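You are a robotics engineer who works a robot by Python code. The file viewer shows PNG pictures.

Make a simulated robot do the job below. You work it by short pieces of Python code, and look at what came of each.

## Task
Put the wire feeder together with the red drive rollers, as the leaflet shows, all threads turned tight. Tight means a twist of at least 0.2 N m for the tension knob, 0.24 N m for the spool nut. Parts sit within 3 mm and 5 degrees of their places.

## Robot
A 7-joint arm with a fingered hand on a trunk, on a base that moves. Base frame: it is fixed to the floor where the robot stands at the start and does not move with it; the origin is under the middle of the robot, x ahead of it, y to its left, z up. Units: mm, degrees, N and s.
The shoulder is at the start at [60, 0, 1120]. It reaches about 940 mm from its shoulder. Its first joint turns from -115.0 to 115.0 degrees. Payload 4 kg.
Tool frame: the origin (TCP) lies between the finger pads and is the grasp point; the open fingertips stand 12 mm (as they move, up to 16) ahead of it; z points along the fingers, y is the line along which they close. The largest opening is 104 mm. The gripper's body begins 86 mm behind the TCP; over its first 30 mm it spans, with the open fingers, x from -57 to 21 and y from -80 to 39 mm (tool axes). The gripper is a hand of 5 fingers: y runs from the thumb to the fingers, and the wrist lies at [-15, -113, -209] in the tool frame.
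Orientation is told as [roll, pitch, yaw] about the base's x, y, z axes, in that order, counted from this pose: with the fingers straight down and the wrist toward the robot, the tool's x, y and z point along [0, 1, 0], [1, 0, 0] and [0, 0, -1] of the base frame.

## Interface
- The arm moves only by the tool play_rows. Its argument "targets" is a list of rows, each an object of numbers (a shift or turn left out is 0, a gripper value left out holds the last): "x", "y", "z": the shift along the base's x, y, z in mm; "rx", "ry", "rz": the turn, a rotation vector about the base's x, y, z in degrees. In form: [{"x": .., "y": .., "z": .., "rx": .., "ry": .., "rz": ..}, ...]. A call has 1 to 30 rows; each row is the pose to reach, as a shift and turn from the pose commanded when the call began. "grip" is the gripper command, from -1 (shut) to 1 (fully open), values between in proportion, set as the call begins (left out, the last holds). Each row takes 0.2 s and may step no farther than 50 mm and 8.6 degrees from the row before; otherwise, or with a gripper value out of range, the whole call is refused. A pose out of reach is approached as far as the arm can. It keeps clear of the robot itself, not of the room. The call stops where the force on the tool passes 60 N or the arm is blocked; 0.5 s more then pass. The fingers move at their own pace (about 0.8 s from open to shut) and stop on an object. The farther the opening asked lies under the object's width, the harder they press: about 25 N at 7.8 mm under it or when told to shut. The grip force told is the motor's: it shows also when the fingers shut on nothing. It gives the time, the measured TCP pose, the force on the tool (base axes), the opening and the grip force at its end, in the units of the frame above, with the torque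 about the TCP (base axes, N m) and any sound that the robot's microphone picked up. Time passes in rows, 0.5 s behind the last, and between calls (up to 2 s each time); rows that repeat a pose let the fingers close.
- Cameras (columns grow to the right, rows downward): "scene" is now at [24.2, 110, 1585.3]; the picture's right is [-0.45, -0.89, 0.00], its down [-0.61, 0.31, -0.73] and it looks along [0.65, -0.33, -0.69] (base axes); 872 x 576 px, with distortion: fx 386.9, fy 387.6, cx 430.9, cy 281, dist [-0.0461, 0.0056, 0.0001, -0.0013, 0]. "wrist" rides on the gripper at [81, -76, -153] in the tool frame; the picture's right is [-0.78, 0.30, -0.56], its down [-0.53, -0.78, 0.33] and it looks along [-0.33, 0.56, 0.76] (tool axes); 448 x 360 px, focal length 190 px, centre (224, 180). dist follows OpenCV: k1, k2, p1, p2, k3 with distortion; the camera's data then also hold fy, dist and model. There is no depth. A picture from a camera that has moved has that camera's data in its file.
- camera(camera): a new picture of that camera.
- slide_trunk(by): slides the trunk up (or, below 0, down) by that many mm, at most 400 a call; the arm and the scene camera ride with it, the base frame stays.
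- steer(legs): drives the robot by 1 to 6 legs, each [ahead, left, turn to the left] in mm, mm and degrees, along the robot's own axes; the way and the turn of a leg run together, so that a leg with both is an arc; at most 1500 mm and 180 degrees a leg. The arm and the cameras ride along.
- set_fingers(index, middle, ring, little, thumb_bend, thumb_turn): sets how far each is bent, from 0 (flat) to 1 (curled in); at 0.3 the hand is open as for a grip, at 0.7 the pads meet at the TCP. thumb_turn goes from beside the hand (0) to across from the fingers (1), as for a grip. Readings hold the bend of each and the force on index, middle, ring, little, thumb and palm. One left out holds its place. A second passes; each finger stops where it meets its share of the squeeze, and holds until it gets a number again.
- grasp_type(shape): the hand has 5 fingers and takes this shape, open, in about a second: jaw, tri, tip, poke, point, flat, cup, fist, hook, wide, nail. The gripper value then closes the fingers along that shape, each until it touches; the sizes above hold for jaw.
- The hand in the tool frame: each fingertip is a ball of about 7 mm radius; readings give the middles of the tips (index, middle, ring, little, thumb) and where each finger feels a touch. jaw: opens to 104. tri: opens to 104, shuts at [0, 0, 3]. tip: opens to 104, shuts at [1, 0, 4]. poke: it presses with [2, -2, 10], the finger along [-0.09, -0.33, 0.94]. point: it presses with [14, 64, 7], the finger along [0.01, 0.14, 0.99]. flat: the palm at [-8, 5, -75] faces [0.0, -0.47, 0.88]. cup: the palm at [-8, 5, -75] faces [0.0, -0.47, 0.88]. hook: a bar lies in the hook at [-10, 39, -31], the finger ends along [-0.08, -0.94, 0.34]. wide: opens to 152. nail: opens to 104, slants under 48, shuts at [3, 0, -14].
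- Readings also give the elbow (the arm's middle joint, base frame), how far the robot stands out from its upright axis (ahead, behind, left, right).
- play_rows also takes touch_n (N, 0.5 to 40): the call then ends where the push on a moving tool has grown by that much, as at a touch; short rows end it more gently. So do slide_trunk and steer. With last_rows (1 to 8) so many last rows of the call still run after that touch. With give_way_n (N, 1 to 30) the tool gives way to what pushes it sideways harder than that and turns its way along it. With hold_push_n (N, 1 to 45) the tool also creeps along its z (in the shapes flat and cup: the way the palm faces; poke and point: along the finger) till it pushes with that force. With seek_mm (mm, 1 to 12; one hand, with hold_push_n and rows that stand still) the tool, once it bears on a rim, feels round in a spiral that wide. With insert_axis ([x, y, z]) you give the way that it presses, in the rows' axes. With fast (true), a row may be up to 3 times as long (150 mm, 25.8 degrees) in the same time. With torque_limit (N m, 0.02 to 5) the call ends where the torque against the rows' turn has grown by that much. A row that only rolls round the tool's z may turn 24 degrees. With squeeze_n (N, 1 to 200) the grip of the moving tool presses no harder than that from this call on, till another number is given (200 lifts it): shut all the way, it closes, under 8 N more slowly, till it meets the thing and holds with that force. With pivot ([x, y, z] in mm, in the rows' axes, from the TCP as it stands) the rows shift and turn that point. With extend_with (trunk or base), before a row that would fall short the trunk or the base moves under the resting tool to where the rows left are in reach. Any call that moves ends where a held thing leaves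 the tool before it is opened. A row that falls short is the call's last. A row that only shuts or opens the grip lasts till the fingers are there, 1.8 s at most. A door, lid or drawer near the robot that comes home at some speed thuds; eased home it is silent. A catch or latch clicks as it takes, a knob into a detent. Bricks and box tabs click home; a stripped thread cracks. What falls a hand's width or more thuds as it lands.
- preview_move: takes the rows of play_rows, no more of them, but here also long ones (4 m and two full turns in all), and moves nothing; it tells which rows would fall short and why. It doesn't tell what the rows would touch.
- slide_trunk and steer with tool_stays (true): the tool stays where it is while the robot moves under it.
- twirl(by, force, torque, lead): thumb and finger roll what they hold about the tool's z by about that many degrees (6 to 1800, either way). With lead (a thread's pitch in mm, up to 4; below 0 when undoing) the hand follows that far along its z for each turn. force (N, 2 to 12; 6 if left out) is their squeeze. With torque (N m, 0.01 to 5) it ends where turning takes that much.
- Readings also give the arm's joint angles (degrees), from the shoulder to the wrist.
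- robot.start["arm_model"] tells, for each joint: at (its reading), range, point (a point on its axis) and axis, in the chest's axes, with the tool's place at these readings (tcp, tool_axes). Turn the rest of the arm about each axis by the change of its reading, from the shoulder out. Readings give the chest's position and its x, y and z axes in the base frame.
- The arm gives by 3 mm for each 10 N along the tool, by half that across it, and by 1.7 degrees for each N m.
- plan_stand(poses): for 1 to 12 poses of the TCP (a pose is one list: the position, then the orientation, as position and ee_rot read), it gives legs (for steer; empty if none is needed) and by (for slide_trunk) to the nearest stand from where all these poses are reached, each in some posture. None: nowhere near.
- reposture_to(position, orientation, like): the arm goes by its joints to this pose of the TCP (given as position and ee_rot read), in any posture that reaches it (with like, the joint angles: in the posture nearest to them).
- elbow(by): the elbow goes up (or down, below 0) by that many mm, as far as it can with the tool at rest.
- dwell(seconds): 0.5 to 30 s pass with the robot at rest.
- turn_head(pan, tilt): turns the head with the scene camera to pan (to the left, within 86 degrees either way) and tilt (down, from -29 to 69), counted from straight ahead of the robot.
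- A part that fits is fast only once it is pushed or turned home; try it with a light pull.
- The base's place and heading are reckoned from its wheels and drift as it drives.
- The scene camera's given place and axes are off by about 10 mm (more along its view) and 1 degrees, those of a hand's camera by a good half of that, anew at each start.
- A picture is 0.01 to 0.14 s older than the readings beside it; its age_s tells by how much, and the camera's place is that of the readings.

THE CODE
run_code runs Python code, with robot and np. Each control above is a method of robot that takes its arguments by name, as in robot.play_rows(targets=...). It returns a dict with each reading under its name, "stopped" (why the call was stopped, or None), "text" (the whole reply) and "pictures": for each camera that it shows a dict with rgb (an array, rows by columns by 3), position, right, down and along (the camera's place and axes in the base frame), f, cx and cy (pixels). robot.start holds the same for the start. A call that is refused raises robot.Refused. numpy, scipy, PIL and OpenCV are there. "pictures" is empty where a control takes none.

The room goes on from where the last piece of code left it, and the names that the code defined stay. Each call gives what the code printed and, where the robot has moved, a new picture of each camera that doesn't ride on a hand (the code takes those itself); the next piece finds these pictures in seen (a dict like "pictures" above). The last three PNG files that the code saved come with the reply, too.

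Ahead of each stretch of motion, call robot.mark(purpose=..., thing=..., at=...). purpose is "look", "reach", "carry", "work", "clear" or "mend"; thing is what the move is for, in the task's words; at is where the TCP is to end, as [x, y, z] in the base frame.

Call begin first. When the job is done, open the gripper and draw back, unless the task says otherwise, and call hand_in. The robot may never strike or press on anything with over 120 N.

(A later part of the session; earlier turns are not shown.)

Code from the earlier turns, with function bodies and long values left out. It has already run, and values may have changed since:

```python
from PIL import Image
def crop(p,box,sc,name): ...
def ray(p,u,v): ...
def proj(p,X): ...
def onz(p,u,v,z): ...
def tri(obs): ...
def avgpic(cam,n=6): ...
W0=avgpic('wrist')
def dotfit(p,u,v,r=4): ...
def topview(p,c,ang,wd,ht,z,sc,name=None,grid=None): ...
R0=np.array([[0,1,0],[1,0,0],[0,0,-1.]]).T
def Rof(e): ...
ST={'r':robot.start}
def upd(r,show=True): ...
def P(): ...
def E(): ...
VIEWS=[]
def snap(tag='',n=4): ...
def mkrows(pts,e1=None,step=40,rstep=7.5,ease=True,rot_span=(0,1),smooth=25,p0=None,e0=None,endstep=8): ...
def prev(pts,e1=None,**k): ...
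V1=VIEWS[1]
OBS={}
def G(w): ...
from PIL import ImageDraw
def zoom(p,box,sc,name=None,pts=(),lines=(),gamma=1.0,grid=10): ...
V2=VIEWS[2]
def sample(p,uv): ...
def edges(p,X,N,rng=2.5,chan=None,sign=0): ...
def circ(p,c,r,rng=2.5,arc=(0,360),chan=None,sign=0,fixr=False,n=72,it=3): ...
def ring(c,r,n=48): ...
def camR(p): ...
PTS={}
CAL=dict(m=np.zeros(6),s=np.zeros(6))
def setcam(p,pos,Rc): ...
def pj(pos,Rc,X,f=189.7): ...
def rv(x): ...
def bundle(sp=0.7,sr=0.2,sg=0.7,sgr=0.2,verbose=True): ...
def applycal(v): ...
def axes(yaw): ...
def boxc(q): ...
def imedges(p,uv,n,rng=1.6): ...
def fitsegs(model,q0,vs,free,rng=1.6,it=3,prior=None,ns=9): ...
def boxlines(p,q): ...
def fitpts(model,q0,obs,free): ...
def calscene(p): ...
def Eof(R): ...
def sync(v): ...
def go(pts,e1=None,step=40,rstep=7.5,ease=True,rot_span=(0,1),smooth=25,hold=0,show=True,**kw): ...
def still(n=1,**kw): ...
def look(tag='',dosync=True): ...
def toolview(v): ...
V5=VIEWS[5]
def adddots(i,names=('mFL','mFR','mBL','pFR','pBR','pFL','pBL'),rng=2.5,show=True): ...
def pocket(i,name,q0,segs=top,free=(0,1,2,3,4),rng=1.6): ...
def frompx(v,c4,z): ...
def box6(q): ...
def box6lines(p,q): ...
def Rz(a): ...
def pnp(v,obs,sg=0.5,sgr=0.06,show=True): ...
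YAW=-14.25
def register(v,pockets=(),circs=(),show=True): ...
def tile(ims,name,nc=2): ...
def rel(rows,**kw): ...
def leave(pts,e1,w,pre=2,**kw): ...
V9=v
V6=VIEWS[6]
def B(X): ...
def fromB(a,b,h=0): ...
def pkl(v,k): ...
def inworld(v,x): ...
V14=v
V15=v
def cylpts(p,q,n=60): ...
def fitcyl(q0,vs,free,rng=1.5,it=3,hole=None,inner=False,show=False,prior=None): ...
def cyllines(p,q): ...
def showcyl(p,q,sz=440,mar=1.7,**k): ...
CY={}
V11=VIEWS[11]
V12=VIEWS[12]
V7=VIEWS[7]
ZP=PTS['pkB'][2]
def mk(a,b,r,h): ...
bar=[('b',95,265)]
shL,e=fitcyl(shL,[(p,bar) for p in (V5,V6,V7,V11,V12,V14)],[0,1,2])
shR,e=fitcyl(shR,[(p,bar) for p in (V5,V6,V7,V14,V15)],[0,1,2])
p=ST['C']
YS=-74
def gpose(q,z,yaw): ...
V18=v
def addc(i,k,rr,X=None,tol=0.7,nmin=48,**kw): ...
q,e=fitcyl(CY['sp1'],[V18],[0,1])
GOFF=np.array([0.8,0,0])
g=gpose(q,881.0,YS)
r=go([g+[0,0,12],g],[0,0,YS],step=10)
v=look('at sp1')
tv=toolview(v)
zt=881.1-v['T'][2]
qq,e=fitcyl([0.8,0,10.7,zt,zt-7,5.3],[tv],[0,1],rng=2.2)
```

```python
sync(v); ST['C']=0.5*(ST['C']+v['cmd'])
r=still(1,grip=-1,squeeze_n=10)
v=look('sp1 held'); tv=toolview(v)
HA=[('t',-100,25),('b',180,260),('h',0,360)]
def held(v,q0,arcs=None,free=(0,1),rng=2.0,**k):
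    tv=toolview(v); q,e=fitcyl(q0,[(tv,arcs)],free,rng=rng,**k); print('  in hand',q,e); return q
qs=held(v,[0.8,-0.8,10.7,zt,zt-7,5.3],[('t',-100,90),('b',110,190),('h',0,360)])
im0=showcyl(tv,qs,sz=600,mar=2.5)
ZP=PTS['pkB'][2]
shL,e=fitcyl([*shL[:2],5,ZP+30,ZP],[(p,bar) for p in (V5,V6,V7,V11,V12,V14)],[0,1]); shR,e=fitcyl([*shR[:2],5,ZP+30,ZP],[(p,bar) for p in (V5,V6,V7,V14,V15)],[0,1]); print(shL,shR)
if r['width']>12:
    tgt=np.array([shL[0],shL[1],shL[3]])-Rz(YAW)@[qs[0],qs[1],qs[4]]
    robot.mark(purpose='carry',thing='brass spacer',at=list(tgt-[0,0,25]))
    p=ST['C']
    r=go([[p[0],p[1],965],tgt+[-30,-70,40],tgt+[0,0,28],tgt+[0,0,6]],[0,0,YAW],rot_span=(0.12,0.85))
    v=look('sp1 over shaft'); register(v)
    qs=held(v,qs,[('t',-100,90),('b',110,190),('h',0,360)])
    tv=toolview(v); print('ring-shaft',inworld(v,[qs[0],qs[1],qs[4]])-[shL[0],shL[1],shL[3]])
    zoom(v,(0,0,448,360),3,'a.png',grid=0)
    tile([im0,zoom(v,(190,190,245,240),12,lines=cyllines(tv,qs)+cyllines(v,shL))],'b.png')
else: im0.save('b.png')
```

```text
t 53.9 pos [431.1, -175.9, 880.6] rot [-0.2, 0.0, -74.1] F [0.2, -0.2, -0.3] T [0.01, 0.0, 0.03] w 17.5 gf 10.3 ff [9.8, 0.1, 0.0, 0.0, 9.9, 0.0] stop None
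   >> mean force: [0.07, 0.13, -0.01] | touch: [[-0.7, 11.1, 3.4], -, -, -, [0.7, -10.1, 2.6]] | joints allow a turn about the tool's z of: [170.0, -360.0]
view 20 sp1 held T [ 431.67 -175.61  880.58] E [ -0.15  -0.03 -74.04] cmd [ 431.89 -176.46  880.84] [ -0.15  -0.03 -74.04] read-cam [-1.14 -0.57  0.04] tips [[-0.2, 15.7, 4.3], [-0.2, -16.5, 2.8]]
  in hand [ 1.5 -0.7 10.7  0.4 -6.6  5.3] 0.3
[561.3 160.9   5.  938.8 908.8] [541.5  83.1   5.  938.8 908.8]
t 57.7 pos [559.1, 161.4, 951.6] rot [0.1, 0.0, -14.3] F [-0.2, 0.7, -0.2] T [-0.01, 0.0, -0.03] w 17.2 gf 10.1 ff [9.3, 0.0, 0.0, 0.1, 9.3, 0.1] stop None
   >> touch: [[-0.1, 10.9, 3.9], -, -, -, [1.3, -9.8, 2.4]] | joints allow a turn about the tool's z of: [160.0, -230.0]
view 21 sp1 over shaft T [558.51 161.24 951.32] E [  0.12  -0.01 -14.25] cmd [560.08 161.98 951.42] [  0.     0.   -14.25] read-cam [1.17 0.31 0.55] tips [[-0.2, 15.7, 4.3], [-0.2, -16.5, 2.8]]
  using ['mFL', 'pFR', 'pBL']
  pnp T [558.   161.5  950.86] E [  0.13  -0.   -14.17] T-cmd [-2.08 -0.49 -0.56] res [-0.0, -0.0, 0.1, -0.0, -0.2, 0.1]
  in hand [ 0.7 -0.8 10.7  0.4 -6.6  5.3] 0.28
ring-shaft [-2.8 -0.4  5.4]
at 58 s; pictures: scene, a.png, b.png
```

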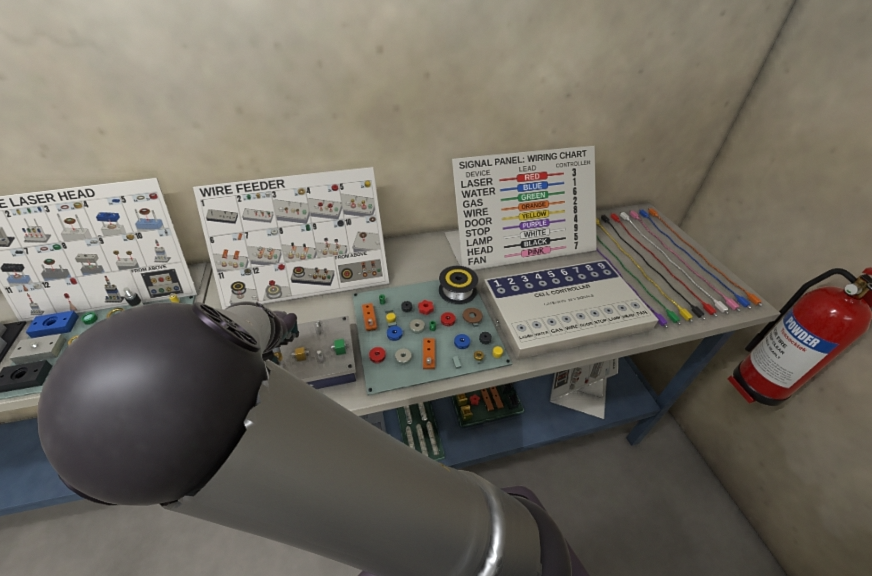

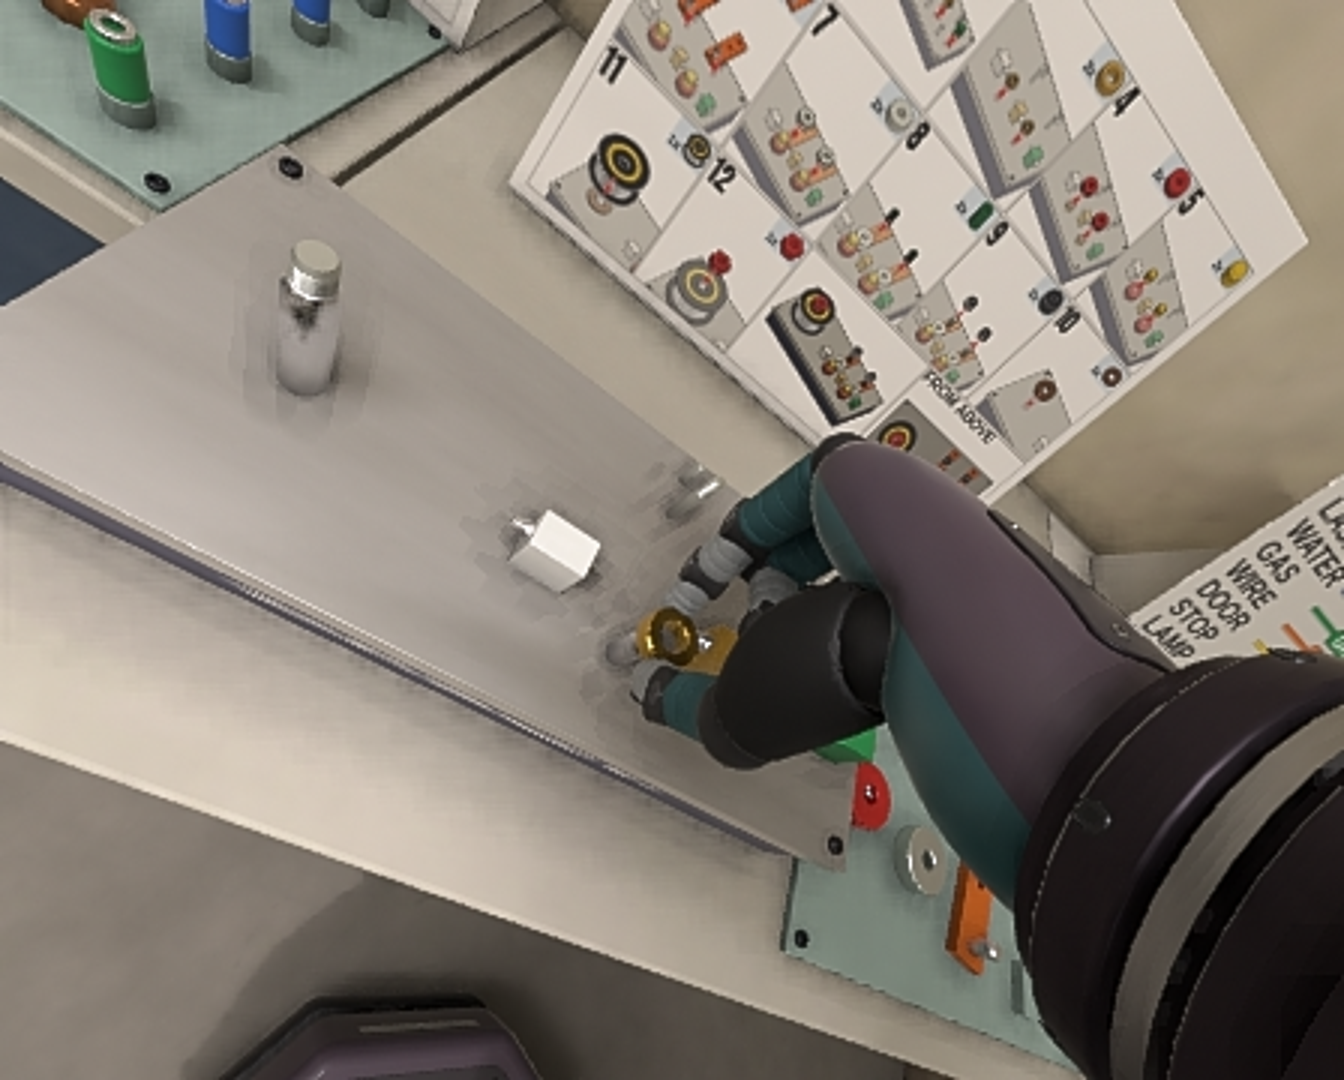

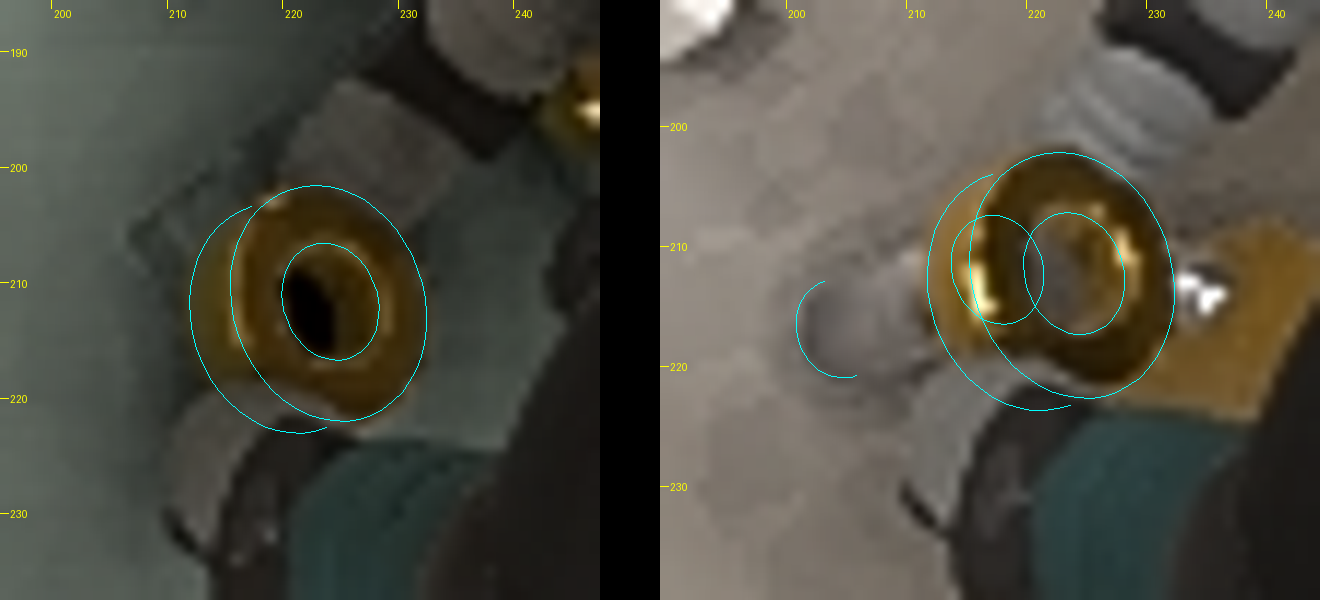

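```python
V21=v; qs[:2]=[1.15,-0.7]
def align(v,off,X):
    """TCP xy so that tool-frame point off lies over X"""
    return (np.array(X[:3],float)-v['R']@R0.T@np.array(off))
sync(v); t=align(v,[qs[0],qs[1],qs[4]],[shL[0],shL[1],shL[3]]); print(t)
robot.mark(purpose='work',thing='brass spacer',at=[t[0],t[1],920.5])
r=go([t+[0,0,3],[t[0],t[1],920.5]],[0,0,YAW],step=3.5,ease=False,smooth=0.7,touch_n=3.5)
v=look('sp1 on?'); register(v); tv=toolview(v)
tile([zoom(v,(190,190,245,240),12),zoom(v,(190,190,245,240),12,lines=cyllines(tv,qs)+cyllines(v,shL))],'b.png')
```

```text
[560.4 161.9 945.4]
t 59.9 pos [561.2, 162.9, 921.8] rot [0.1, 0.2, -14.2] F [-0.3, -2.5, 1.1] T [-0.01, 0.01, 0.01] w 16.4 gf 10.2 ff [9.6, 0.1, 0.1, 0.0, 9.6, 0.0] stop None
   >> touch: [[-0.4, 10.7, 3.7], -, -, -, [0.4, -11.0, 3.1]] | joints allow a turn about the tool's z of: [160.0, -230.0]
view 22 sp1 on? T [561.06 162.96 922.05] E [  0.13   0.09 -14.22] cmd [560.37 161.86 920.5 ] [  0.     0.   -14.25] read-cam [ 0.28 -0.12 -0.49] tips [[-0.2, 15.7, 4.3], [-0.7, -15.0, 3.1]]
  using ['mFL', 'pFR']
  pnp T [560.83 163.37 921.88] E [  0.19   0.03 -14.26] T-cmd [0.46 1.5  1.38] res [-0.1, 0.0, -0.1, 0.1]
at 60 s; pictures: scene, b.png
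```

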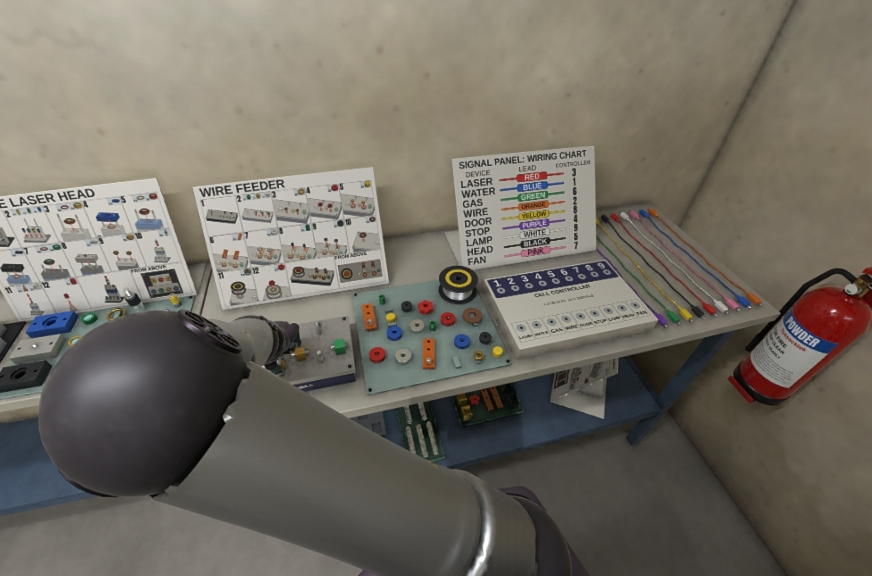

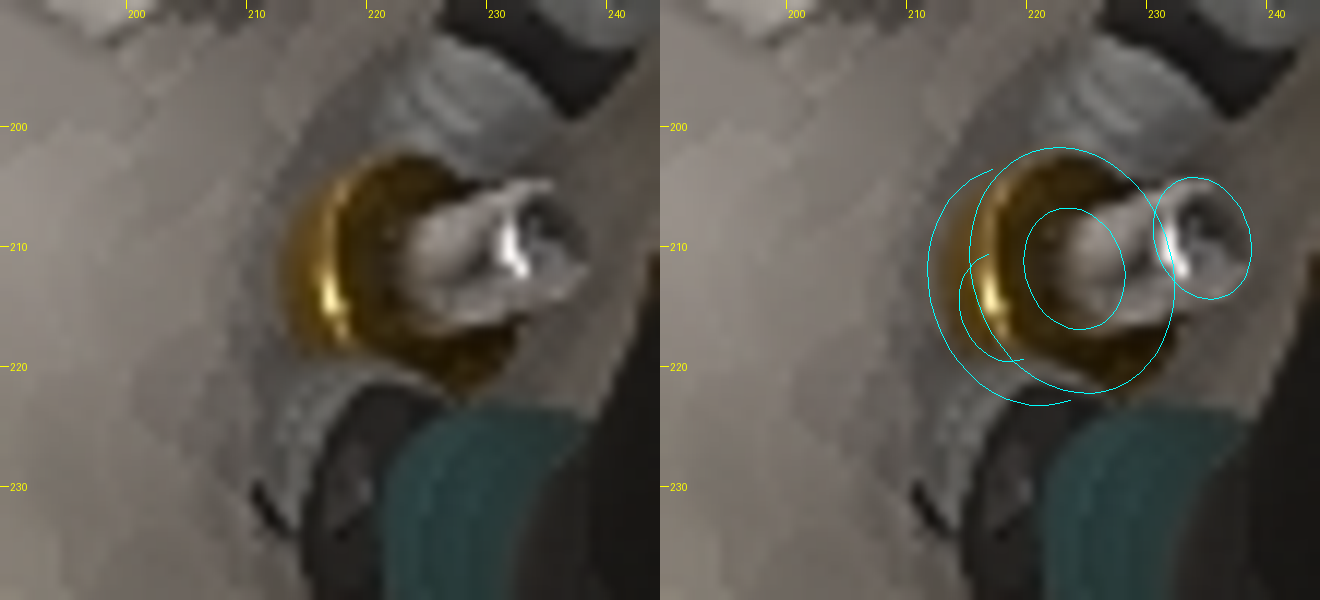

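```python
def sync(v,a=1.0):
    c=v.get('cmd',v['T']); ST['C']=c+a*(v['T']-c); ST['CE']=ST['CE']+a*(Eof(v['R'])-ST['CE'])
sync(v,0.6); p=ST['C']
g=gpose(CY['sp2'],881,YS)
robot.mark(purpose='reach',thing='brass spacer',at=list(g))
r=leave([[p[0],p[1],980],g+[15,40,95],g+[0,0,16]],[0,0,YS],34,rot_span=(0.14,0.9))
v=look('hover sp2'); register(v,circs=[('grey1',17.6),('grey2',17.6),('red2',17.8),('a2h1',3.5),('a2h2',3.5),('k1h',3.3),('k2h',3.3)])
q,e=fitcyl([*CY['sp2'][:2],10.7,881,874,5.3],[(v,[('t',-100,90),('b',110,250)])],[0,1]); print(q,e,CY['sp2'])
zoom(v,(0,0,448,360),3,'a.png',grid=0)
showcyl(v,q,sz=700,mar=3).save('b.png')
```

```text
t 65.1 pos [420.1, -226.7, 898.8] rot [-0.1, -0.1, -74.1] F [-0.7, 0.3, 0.2] T [0.02, 0.01, 0.0] w 32.9 gf 0.2 ff [0.1, 0.0, 0.0, 0.1, 0.1, 0.1] stop None
   >> joints allow a turn about the tool's z of: [170.0, -60.0]
view 23 hover sp2 T [ 420.26 -227.12  898.96] E [ -0.1   -0.14 -74.07] cmd [ 419.37 -225.62  897.  ] [  0.   0. -74.] read-cam [-0.33  0.84 -0.32] tips [[1.5, 23.6, 3.7], [-1.1, -25.4, 3.1]]
  using ['red2', 'a2h1', 'a2h2', 'k2h']
  pnp T [ 421.01 -225.68  899.36] E [ -0.06  -0.12 -74.07] T-cmd [ 1.64 -0.06  2.36] res [0.9, 0.2, -0.3, 0.0, -0.4, 0.1, 0.3, -0.0]
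[ 420.2 -226.2   10.7  881.   874.     5.3] 0.21 [ 419.6 -226.4   10.7  880.7  874.2    5.1]
at 65 s; pictures: scene, a.png, b.png
```

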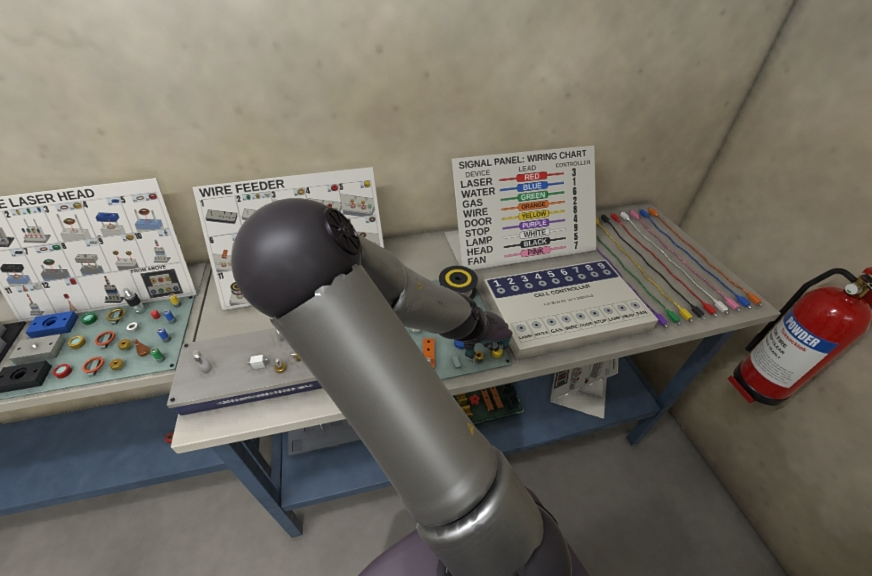

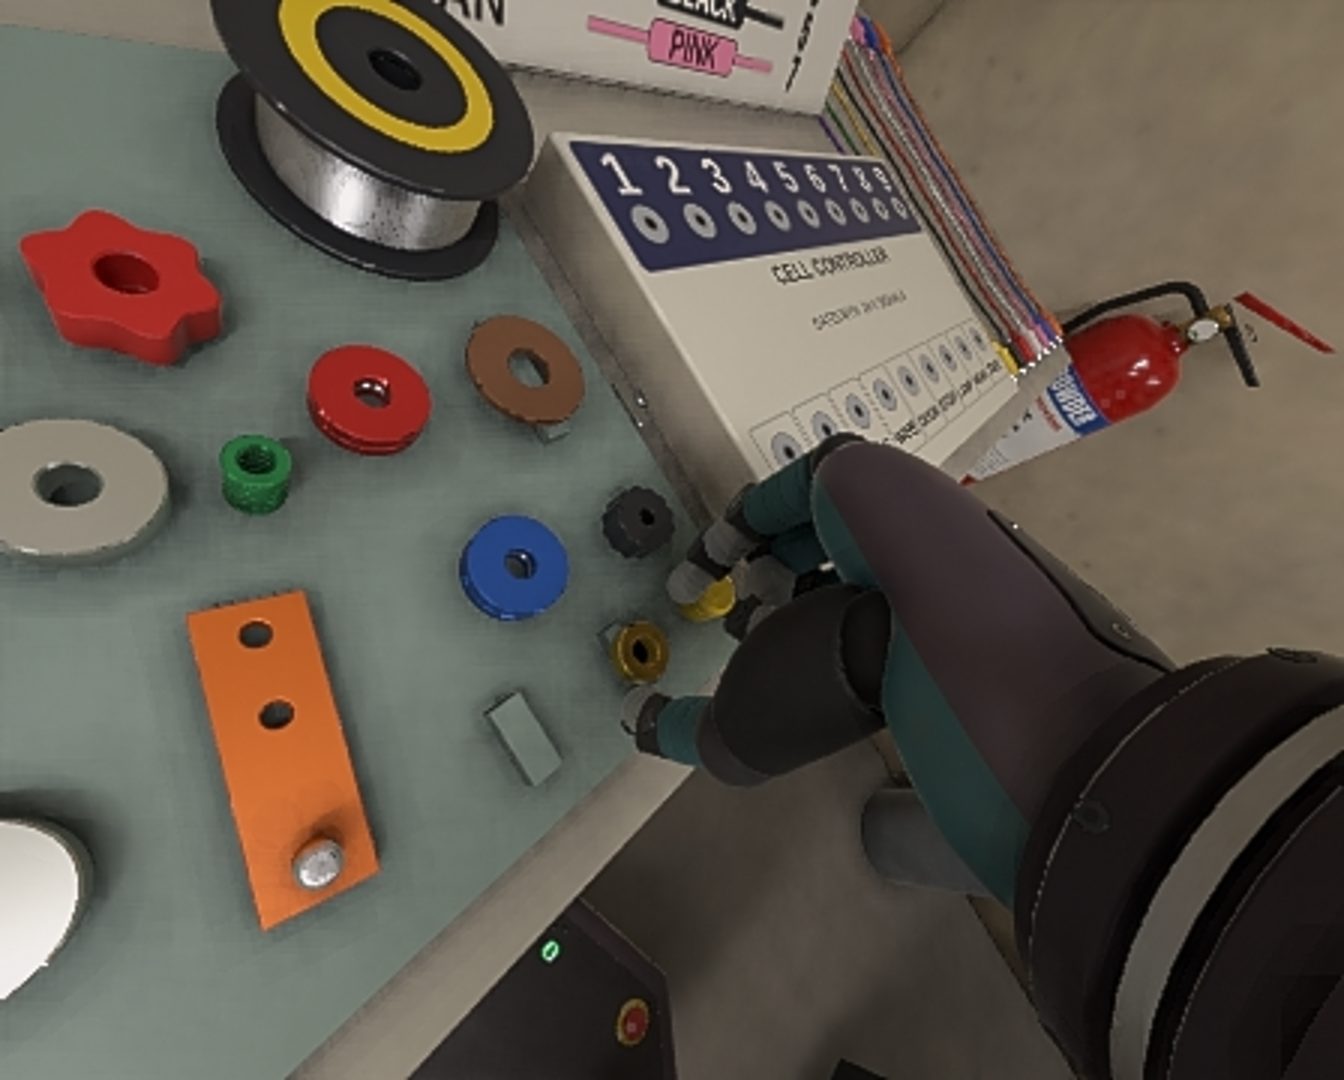

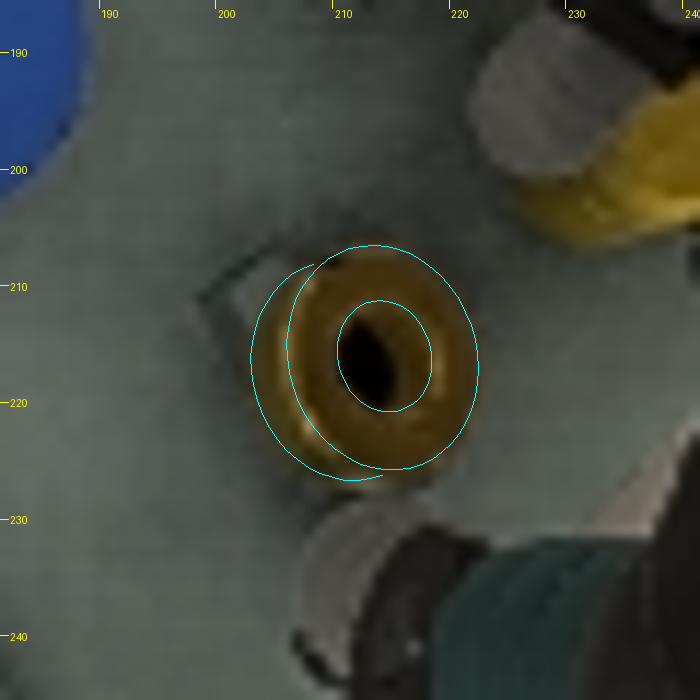

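```python
V23=v; sync(v,0.5)
g=gpose(q,881.0,YS)
r=go([g+[0,0,8],g],[0,0,YS],step=8)
r=still(1,grip=-1,squeeze_n=10)
v=look('sp2 held'); register(v,circs=[('red2',17.8),('a2h1',3.5),('a2h2',3.5),('k2h',3.3)]); tv=toolview(v); zt=881-v['T'][2]
OA=[('t',-100,90),('b',110,190)]
qs=held(v,[0.8,0,10.8,zt,zt-7],OA)
im0=showcyl(tv,qs,sz=600,mar=2.5)
if r['width']>12:
    tgt=np.array([shR[0],shR[1],shR[3]])-Rz(YAW)@[qs[0],qs[1],qs[4]]
    robot.mark(purpose='carry',thing='brass spacer',at=list(tgt-[0,0,25]))
    p=ST['C']
    r=go([[p[0],p[1],965],tgt+[-30,-70,40],tgt+[0,0,28],tgt+[0,0,6]],[0,0,YAW],rot_span=(0.12,0.85))
    v=look('sp2 over shaft'); register(v)
    qs=held(v,qs,OA)
    tv=toolview(v); print('ring-shaft',inworld(v,[qs[0],qs[1],qs[4]])-[shR[0],shR[1],shR[3]])
    zoom(v,(0,0,448,360),3,'a.png',grid=0)
    tile([im0,zoom(v,(190,190,245,240),12,lines=cyllines(tv,qs)+cyllines(v,shR))],'b.png')
else: im0.save('b.png')
```

```text
t 66.1 pos [420.6, -226.8, 881.1] rot [-0.1, -0.1, -74.1] F [-1.5, -0.2, -0.3] T [-0.01, -0.02, 0.0] w 32.9 gf 0.2 ff [0.0, 0.1, 0.1, 0.0, 0.1, 0.0] stop None
   >> joints allow a turn about the tool's z of: [170.0, -360.0]
t 67.7 pos [420.6, -226.9, 881.2] rot [-0.1, -0.1, -74.1] F [-0.6, -0.3, 0.6] T [0.01, -0.03, -0.02] w 15.8 gf 9.9 ff [8.7, 0.0, 0.1, 0.0, 8.7, 0.0] stop None
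   >> mean force: [-0.12, 0.04, 0.08] | touch: [[0.1, 10.7, 4.3], -, -, -, [0.5, -9.9, 3.1]] | joints allow a turn about the tool's z of: [170.0, -360.0]
view 24 sp2 held T [ 420.77 -226.12  880.91] E [ -0.08  -0.15 -74.09] cmd [ 420.   -225.42  881.  ] [  0.   0. -74.] read-cam [-0.34 -1.57  0.59] tips [[0.3, 14.6, 3.8], [0.5, -16.4, 3.0]]
  using ['red2', 'a2h1', 'a2h2', 'k2h']
  pnp T [ 421.33 -225.13  880.8 ] E [ -0.06  -0.18 -74.08] T-cmd [ 1.33  0.29 -0.2 ] res [0.9, 0.3, -0.1, -0.0, -0.0, 0.1, -0.1, -0.3]
  in hand [ 1.5 -1.8 10.8  0.2 -6.8] 0.2
t 71.2 pos [539.5, 86.7, 950.3] rot [0.0, 0.0, -14.5] F [0.5, 0.8, -0.6] T [-0.01, -0.03, 0.01] w 15.8 gf 10.2 ff [8.5, 0.0, 0.1, 0.0, 8.5, 0.0] stop None
   >> touch: [[-0.6, 10.9, 3.9], -, -, -, [-0.9, -10.2, 3.5]] | joints allow a turn about the tool's z of: [170.0, -230.0]
view 25 sp2 over shaft T [539.68  86.05 950.09] E [ -0.05  -0.08 -14.46] cmd [540.52  85.16 951.64] [  0.     0.   -14.25] read-cam [-0.35  1.3   0.42] tips [[0.3, 14.6, 3.8], [0.5, -16.4, 3.0]]
  using ['mFL', 'mBL', 'pFR']
  pnp T [539.82  85.92 949.68] E [ -0.06  -0.12 -14.43] T-cmd [-0.7   0.75 -1.97] res [-0.1, 0.1, -0.1, 0.1, -0.0, -0.1]
  in hand [ 1.5 -1.8 10.8  0.2 -6.8] 0.21
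ring-shaft [-0.7  0.7  4. ]
at 71 s; pictures: scene, a.png, b.png
```

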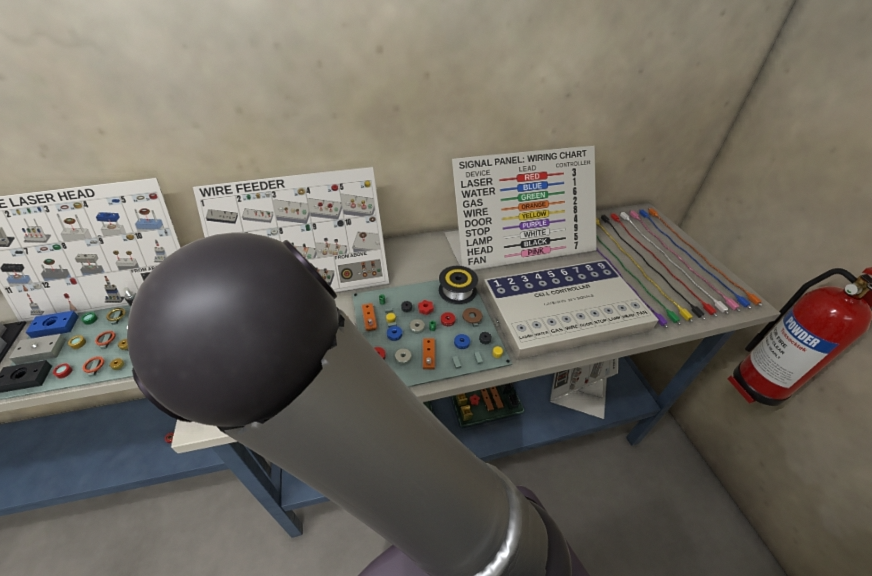

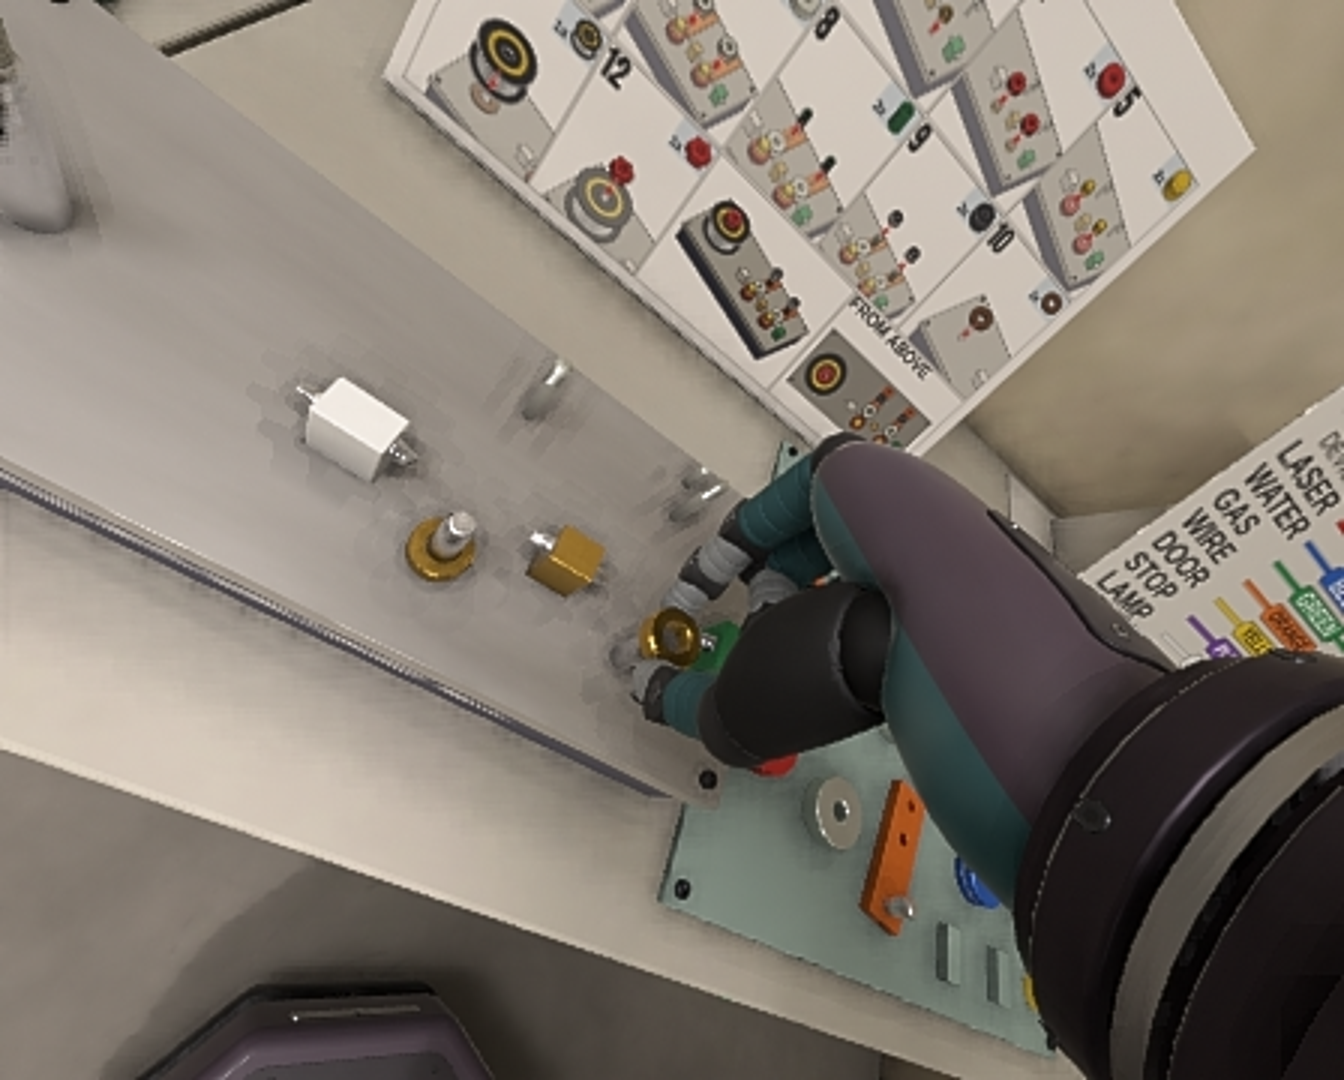

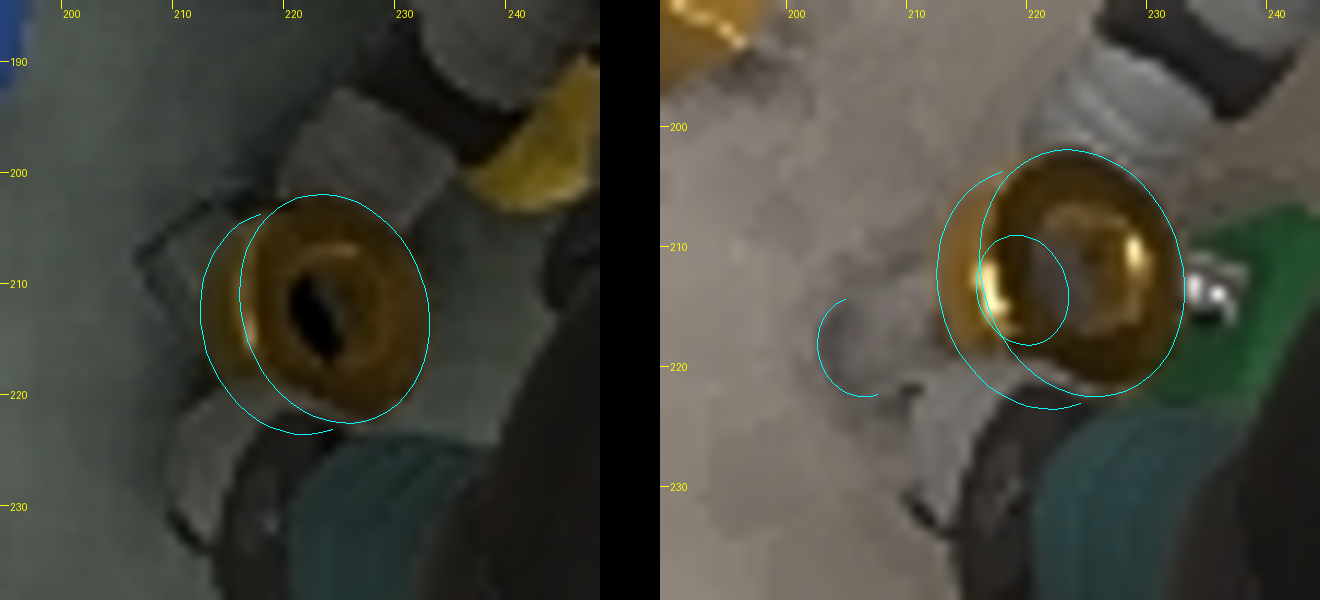

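```python
V25=v
t=align(v,[qs[0],qs[1],qs[4]],[shR[0],shR[1],shR[3]]); sync(v,0.6); print(t)
robot.mark(purpose='work',thing='brass spacer',at=[t[0],t[1],920.5])
r=go([t+[0,0,2.5],[t[0],t[1],920.5]],[0,0,YAW],step=3.5,ease=False,smooth=0.7,touch_n=3.5)
v=look('sp2 on?'); register(v); tv=toolview(v); V26=v
tile([zoom(v,(190,190,245,240),12)],'b.png',1)
q,e=fitcyl([*shL[:2],10.8,ZP+7,ZP],[V25,V26],[0,1,3]); print('spacer on left shaft',q,e,q[3]-ZP)
ims=[]
V10=VIEWS[10]
for k,vs in {'red1':[V1,W0,V2][:2]+[V14],'red2':[V1,V9,V18,V23],'grey1':[V1,V5,V18,V25],'grey2':[V1,V9,V18,V2]}.items():
    X=PTS[k]; vv=[(p,[('b',130,200),('t',190,250)]) if p is V14 else p for p in vs]
    q,e=fitcyl([X[0],X[1],17.7,X[2],866.5,5.2],vv,range(6)); print(k,q,e); CY[k]=q
    ims+=[showcyl(p,q,sz=330,mar=1.3) for p in vs]
    if k=='red1': ims.append(showcyl(V25,[*shL[:2],10.8,ZP+7,ZP],sz=330))
tile(ims,'a.png',4)
```

```text
[540.5  85.3 945.6]
t 73.9 pos [541.2, 84.2, 922.7] rot [0.0, 0.0, -14.5] F [2.4, 0.0, -0.2] T [0.02, -0.01, 0.01] w 16.5 gf 9.8 ff [10.6, 0.0, 0.0, 0.0, 8.0, 0.0] stop stopped in row 9: the force on the tool changed by as much as was asked; the commanded pose now lies on the row's line, as far along as the tool got
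   >> touch: [[-0.5, 11.0, 3.9], -, -, -, [1.1, -9.9, 3.1]] | joints allow a turn about the tool's z of: [180.0, -230.0] | stopped in row 9: the force on the tool changed by as much as was asked; the commanded pose now lies on the row's line, as far along as the tool got
view 26 sp2 on? T [540.64  84.85 922.31] E [  0.01  -0.11 -14.5 ] cmd [541.2  84.2 922.7] [  0.    0.  -14.5] read-cam [ 1.13 -1.3   0.77] tips [[0.3, 14.6, 3.8], [-0.6, -14.6, 3.3]]
  using ['mFL', 'pFR']
  pnp T [540.31  85.41 922.  ] E [  0.02  -0.19 -14.51] T-cmd [-0.89  1.21 -0.7 ] res [-0.1, -0.0, -0.0, 0.0]
spacer on left shaft [561.1 161.2  10.8 915.6 908.8] 0.24 6.79638984344183
red1 [529.3 -32.2  17.5 876.8 865.3   5.8] 0.12
red2 [ 547.4 -222.1   18.2  876.7  868.5    4.7] 0.23
grey1 [498.5 -81.1  17.6 876.6 864.7   5.7] 0.22
grey2 [ 561.8 -147.    17.4  877.3  864.3    5.7] 0.2
at 74 s; pictures: scene, b.png, a.png
```

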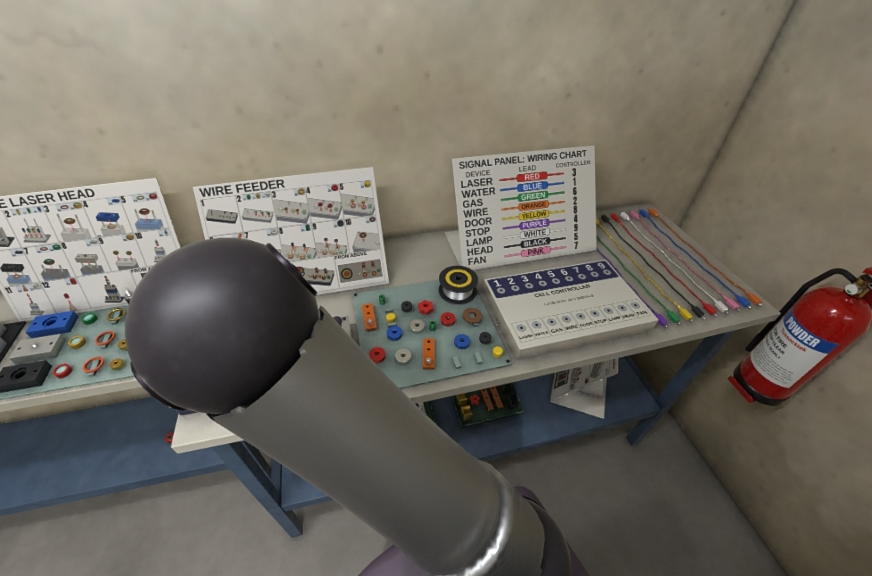

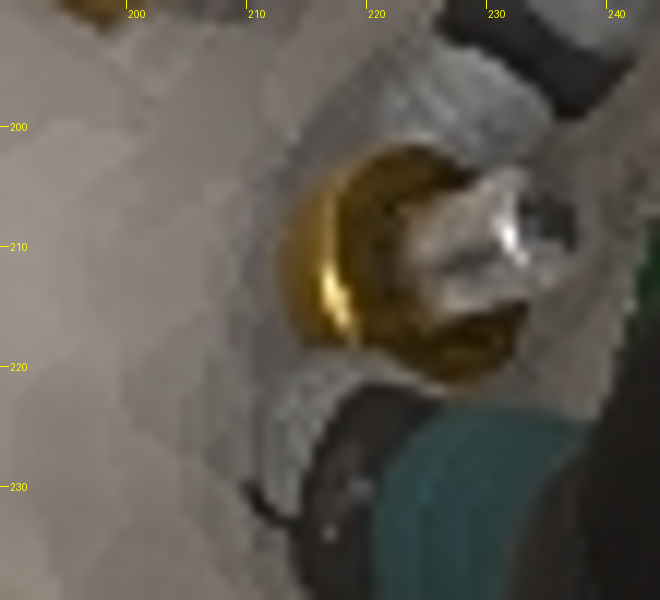

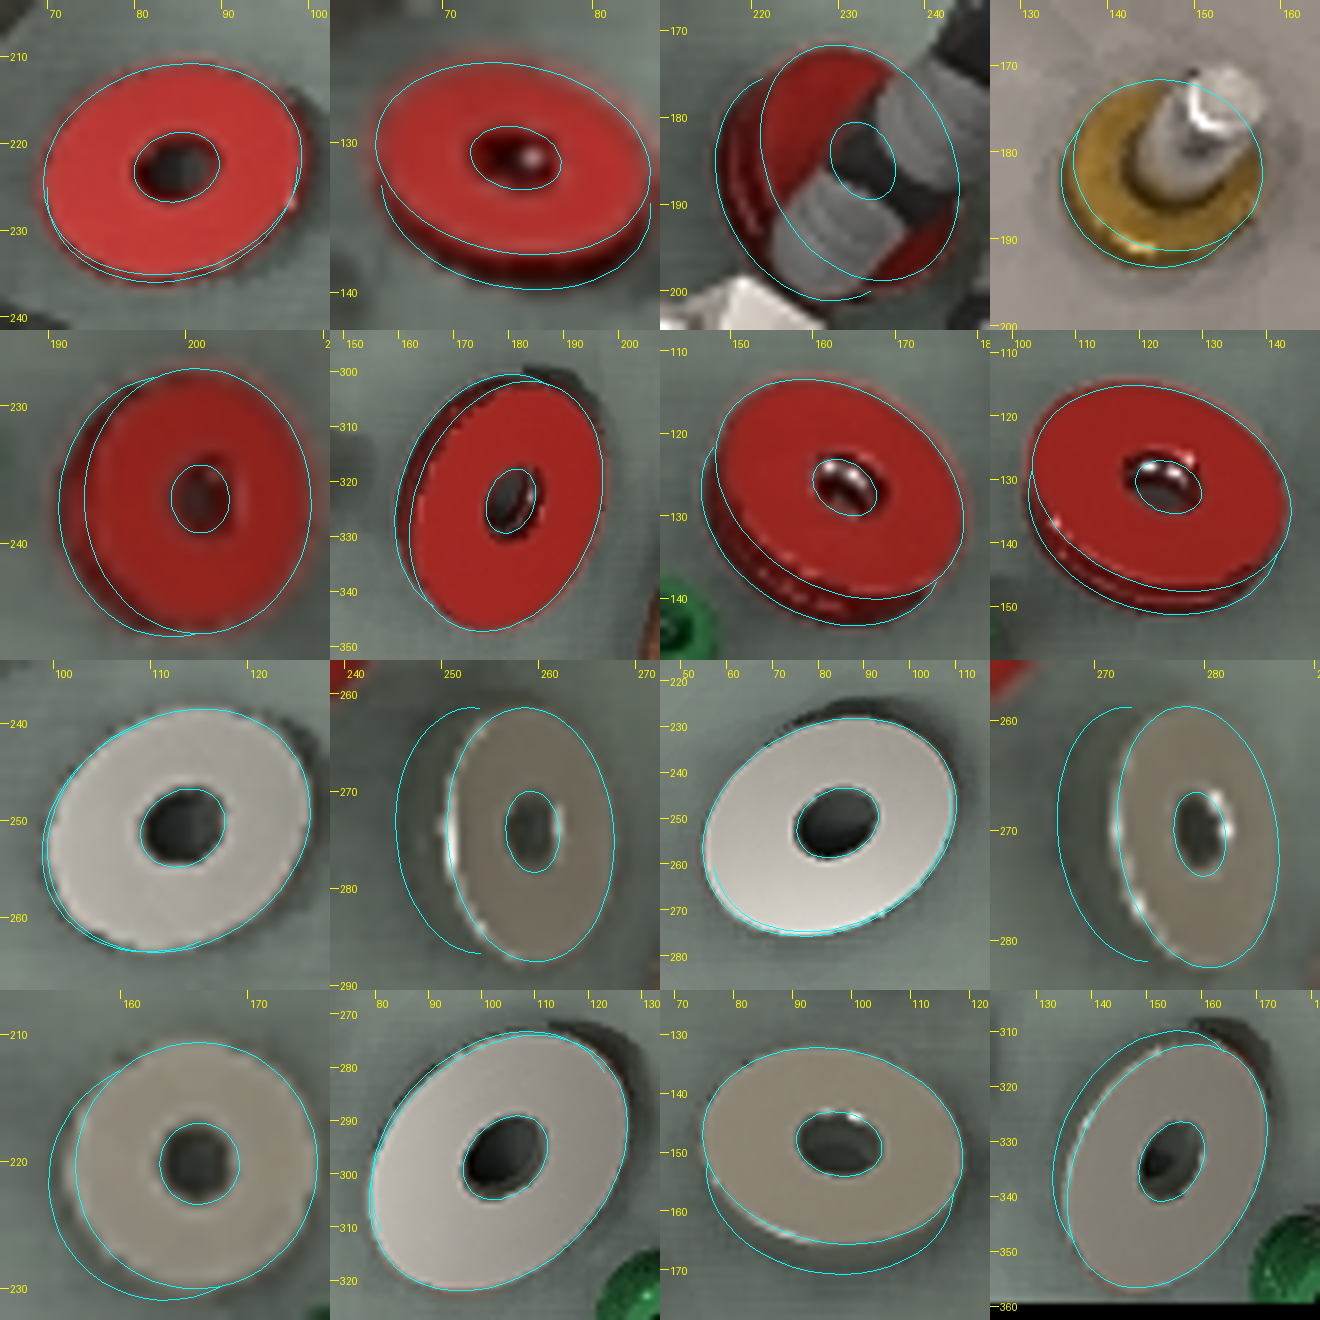

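```python
def onx(tv,u,v,x):
    o,r=ray(tv,u,v); return o+r*(x-o[1])/r[1]
tv=toolview(V2)
print('w=40 index', [onx(tv,*uv,x) for uv,x in [((228.8,192.5),0),((236,184),1),((248,167),3),((279,152),8)]])
print('w=40 thumb', [onx(tv,*uv,x) for uv,x in [((213,237),0),((218,243),0),((239,247),0),((285,215),0)]])
print('middle', [onx(tv,*uv,x) for uv,x in [((247,205),-9),((256,189),-9),((258,180),-9)]])
tv=toolview(V1)
print('w=104 index', [onx(tv,*uv,x) for uv,x in [((236.2,171.6),0),((240,167),1),((249,163),3)]])
# other parts
def tri2(k,o):
    X,e=tri(o); print(k,X,e); return X
s3=lambda a,b:(a/3-.5,b/3-.5)
Xn=tri2('nut',[(V2,*s3(633,846)),(V9,*s3(542,749)),(V18,*s3(321,285)),(V23,*s3(126,273))])
Xs1=tri2('spring1',[(V2,*s3(451,629)),(V9,*s3(347,485)),(V1,163,156.5)])
Xs2=tri2('spring2',[(V9,*s3(404,994)),(V18,*s3(423,432)),(V23,*s3(255,457))])
Xw=tri2('washer',[(V18,*s3(608,360)),(V23,*s3(528,367)),(W0,163.8,185)])
Xb2=tri2('blue2',[(V18,*s3(610,520)),(V23,*s3(519,564)),(W0,133.3,188.8)])
print(PTS['k1h'],PTS['k2h'],PTS['cap1'],PTS['cap2'],PTS['spoolY'])
im=topview(V18,(540,-170),YAW,300,300,877,4); Image.fromarray(im).save('a.png')
```

```text
w=40 index [array([26.4,  0. , -2.5]), array([33.3,  1. ,  9.1]), array([48.1,  3. , 26.2]), array([36.3,  8. , 74.9])]
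w=40 thumb [array([-26.5,   0. ,  -3.3]), array([-33.5,   0. ,   9.9]), array([-39.1,   0. ,  42.7]), array([-20.2,   0. ,  82.9])]
middle [array([ 7.7, -9. , 25.3]), array([24.2, -9. , 33.2]), array([35.9, -9. , 32.7])]
w=104 index [array([57.3,  0. , -2.1]), array([60.3,  1. ,  5.3]), array([54.2,  3. , 25.7])]
nut [ 612.4 -200.5  872.2] [4.6, 3.4, 3.1, 5.7]
spring1 [ 677.2 -106.5  887.1] [0.4, 0.0, 0.4]
spring2 [ 542.6 -176.5  889.7] [0.1, 0.8, 0.7]
washer [ 527.8 -278.3  878. ] [0.3, 1.0, 1.2]
blue2 [ 474.5 -216.8  876.7] [0.7, 0.5, 0.4]
[ 624.9 -150.4  884.9] [ 453.4 -266.7  884.9] [ 612.7 -102.4  879.2] [ 410.3 -271.7  879.2] [ 626.  -297.6  910.9]
at 74 s; pictures: a.png
```

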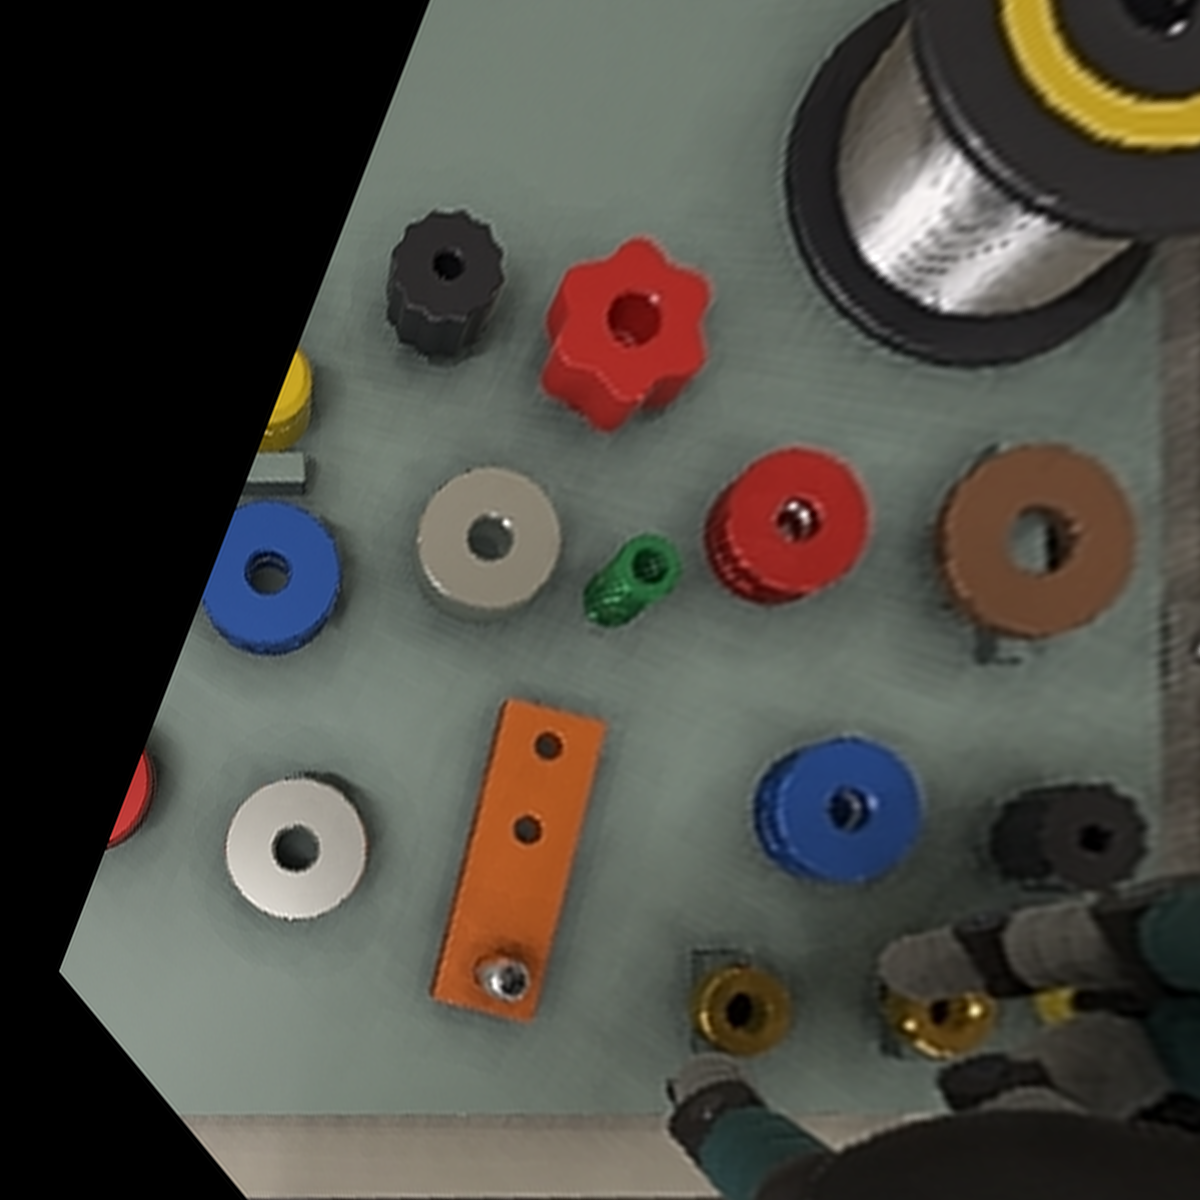

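```python
ims=[]
for p in (V1,V2,V9,V10,V18,V23):
    im=topview(p,(604,-196),YAW,70,70,881,6); d=Image.fromarray(im); dr=ImageDraw.Draw(d); dr.line([210,0,210,420],fill=(0,255,255)); dr.line([0,210,420,210],fill=(0,255,255)); ims.append(d)
tile(ims,'a.png',3)
```

```text
at 74 s; pictures: a.png
```

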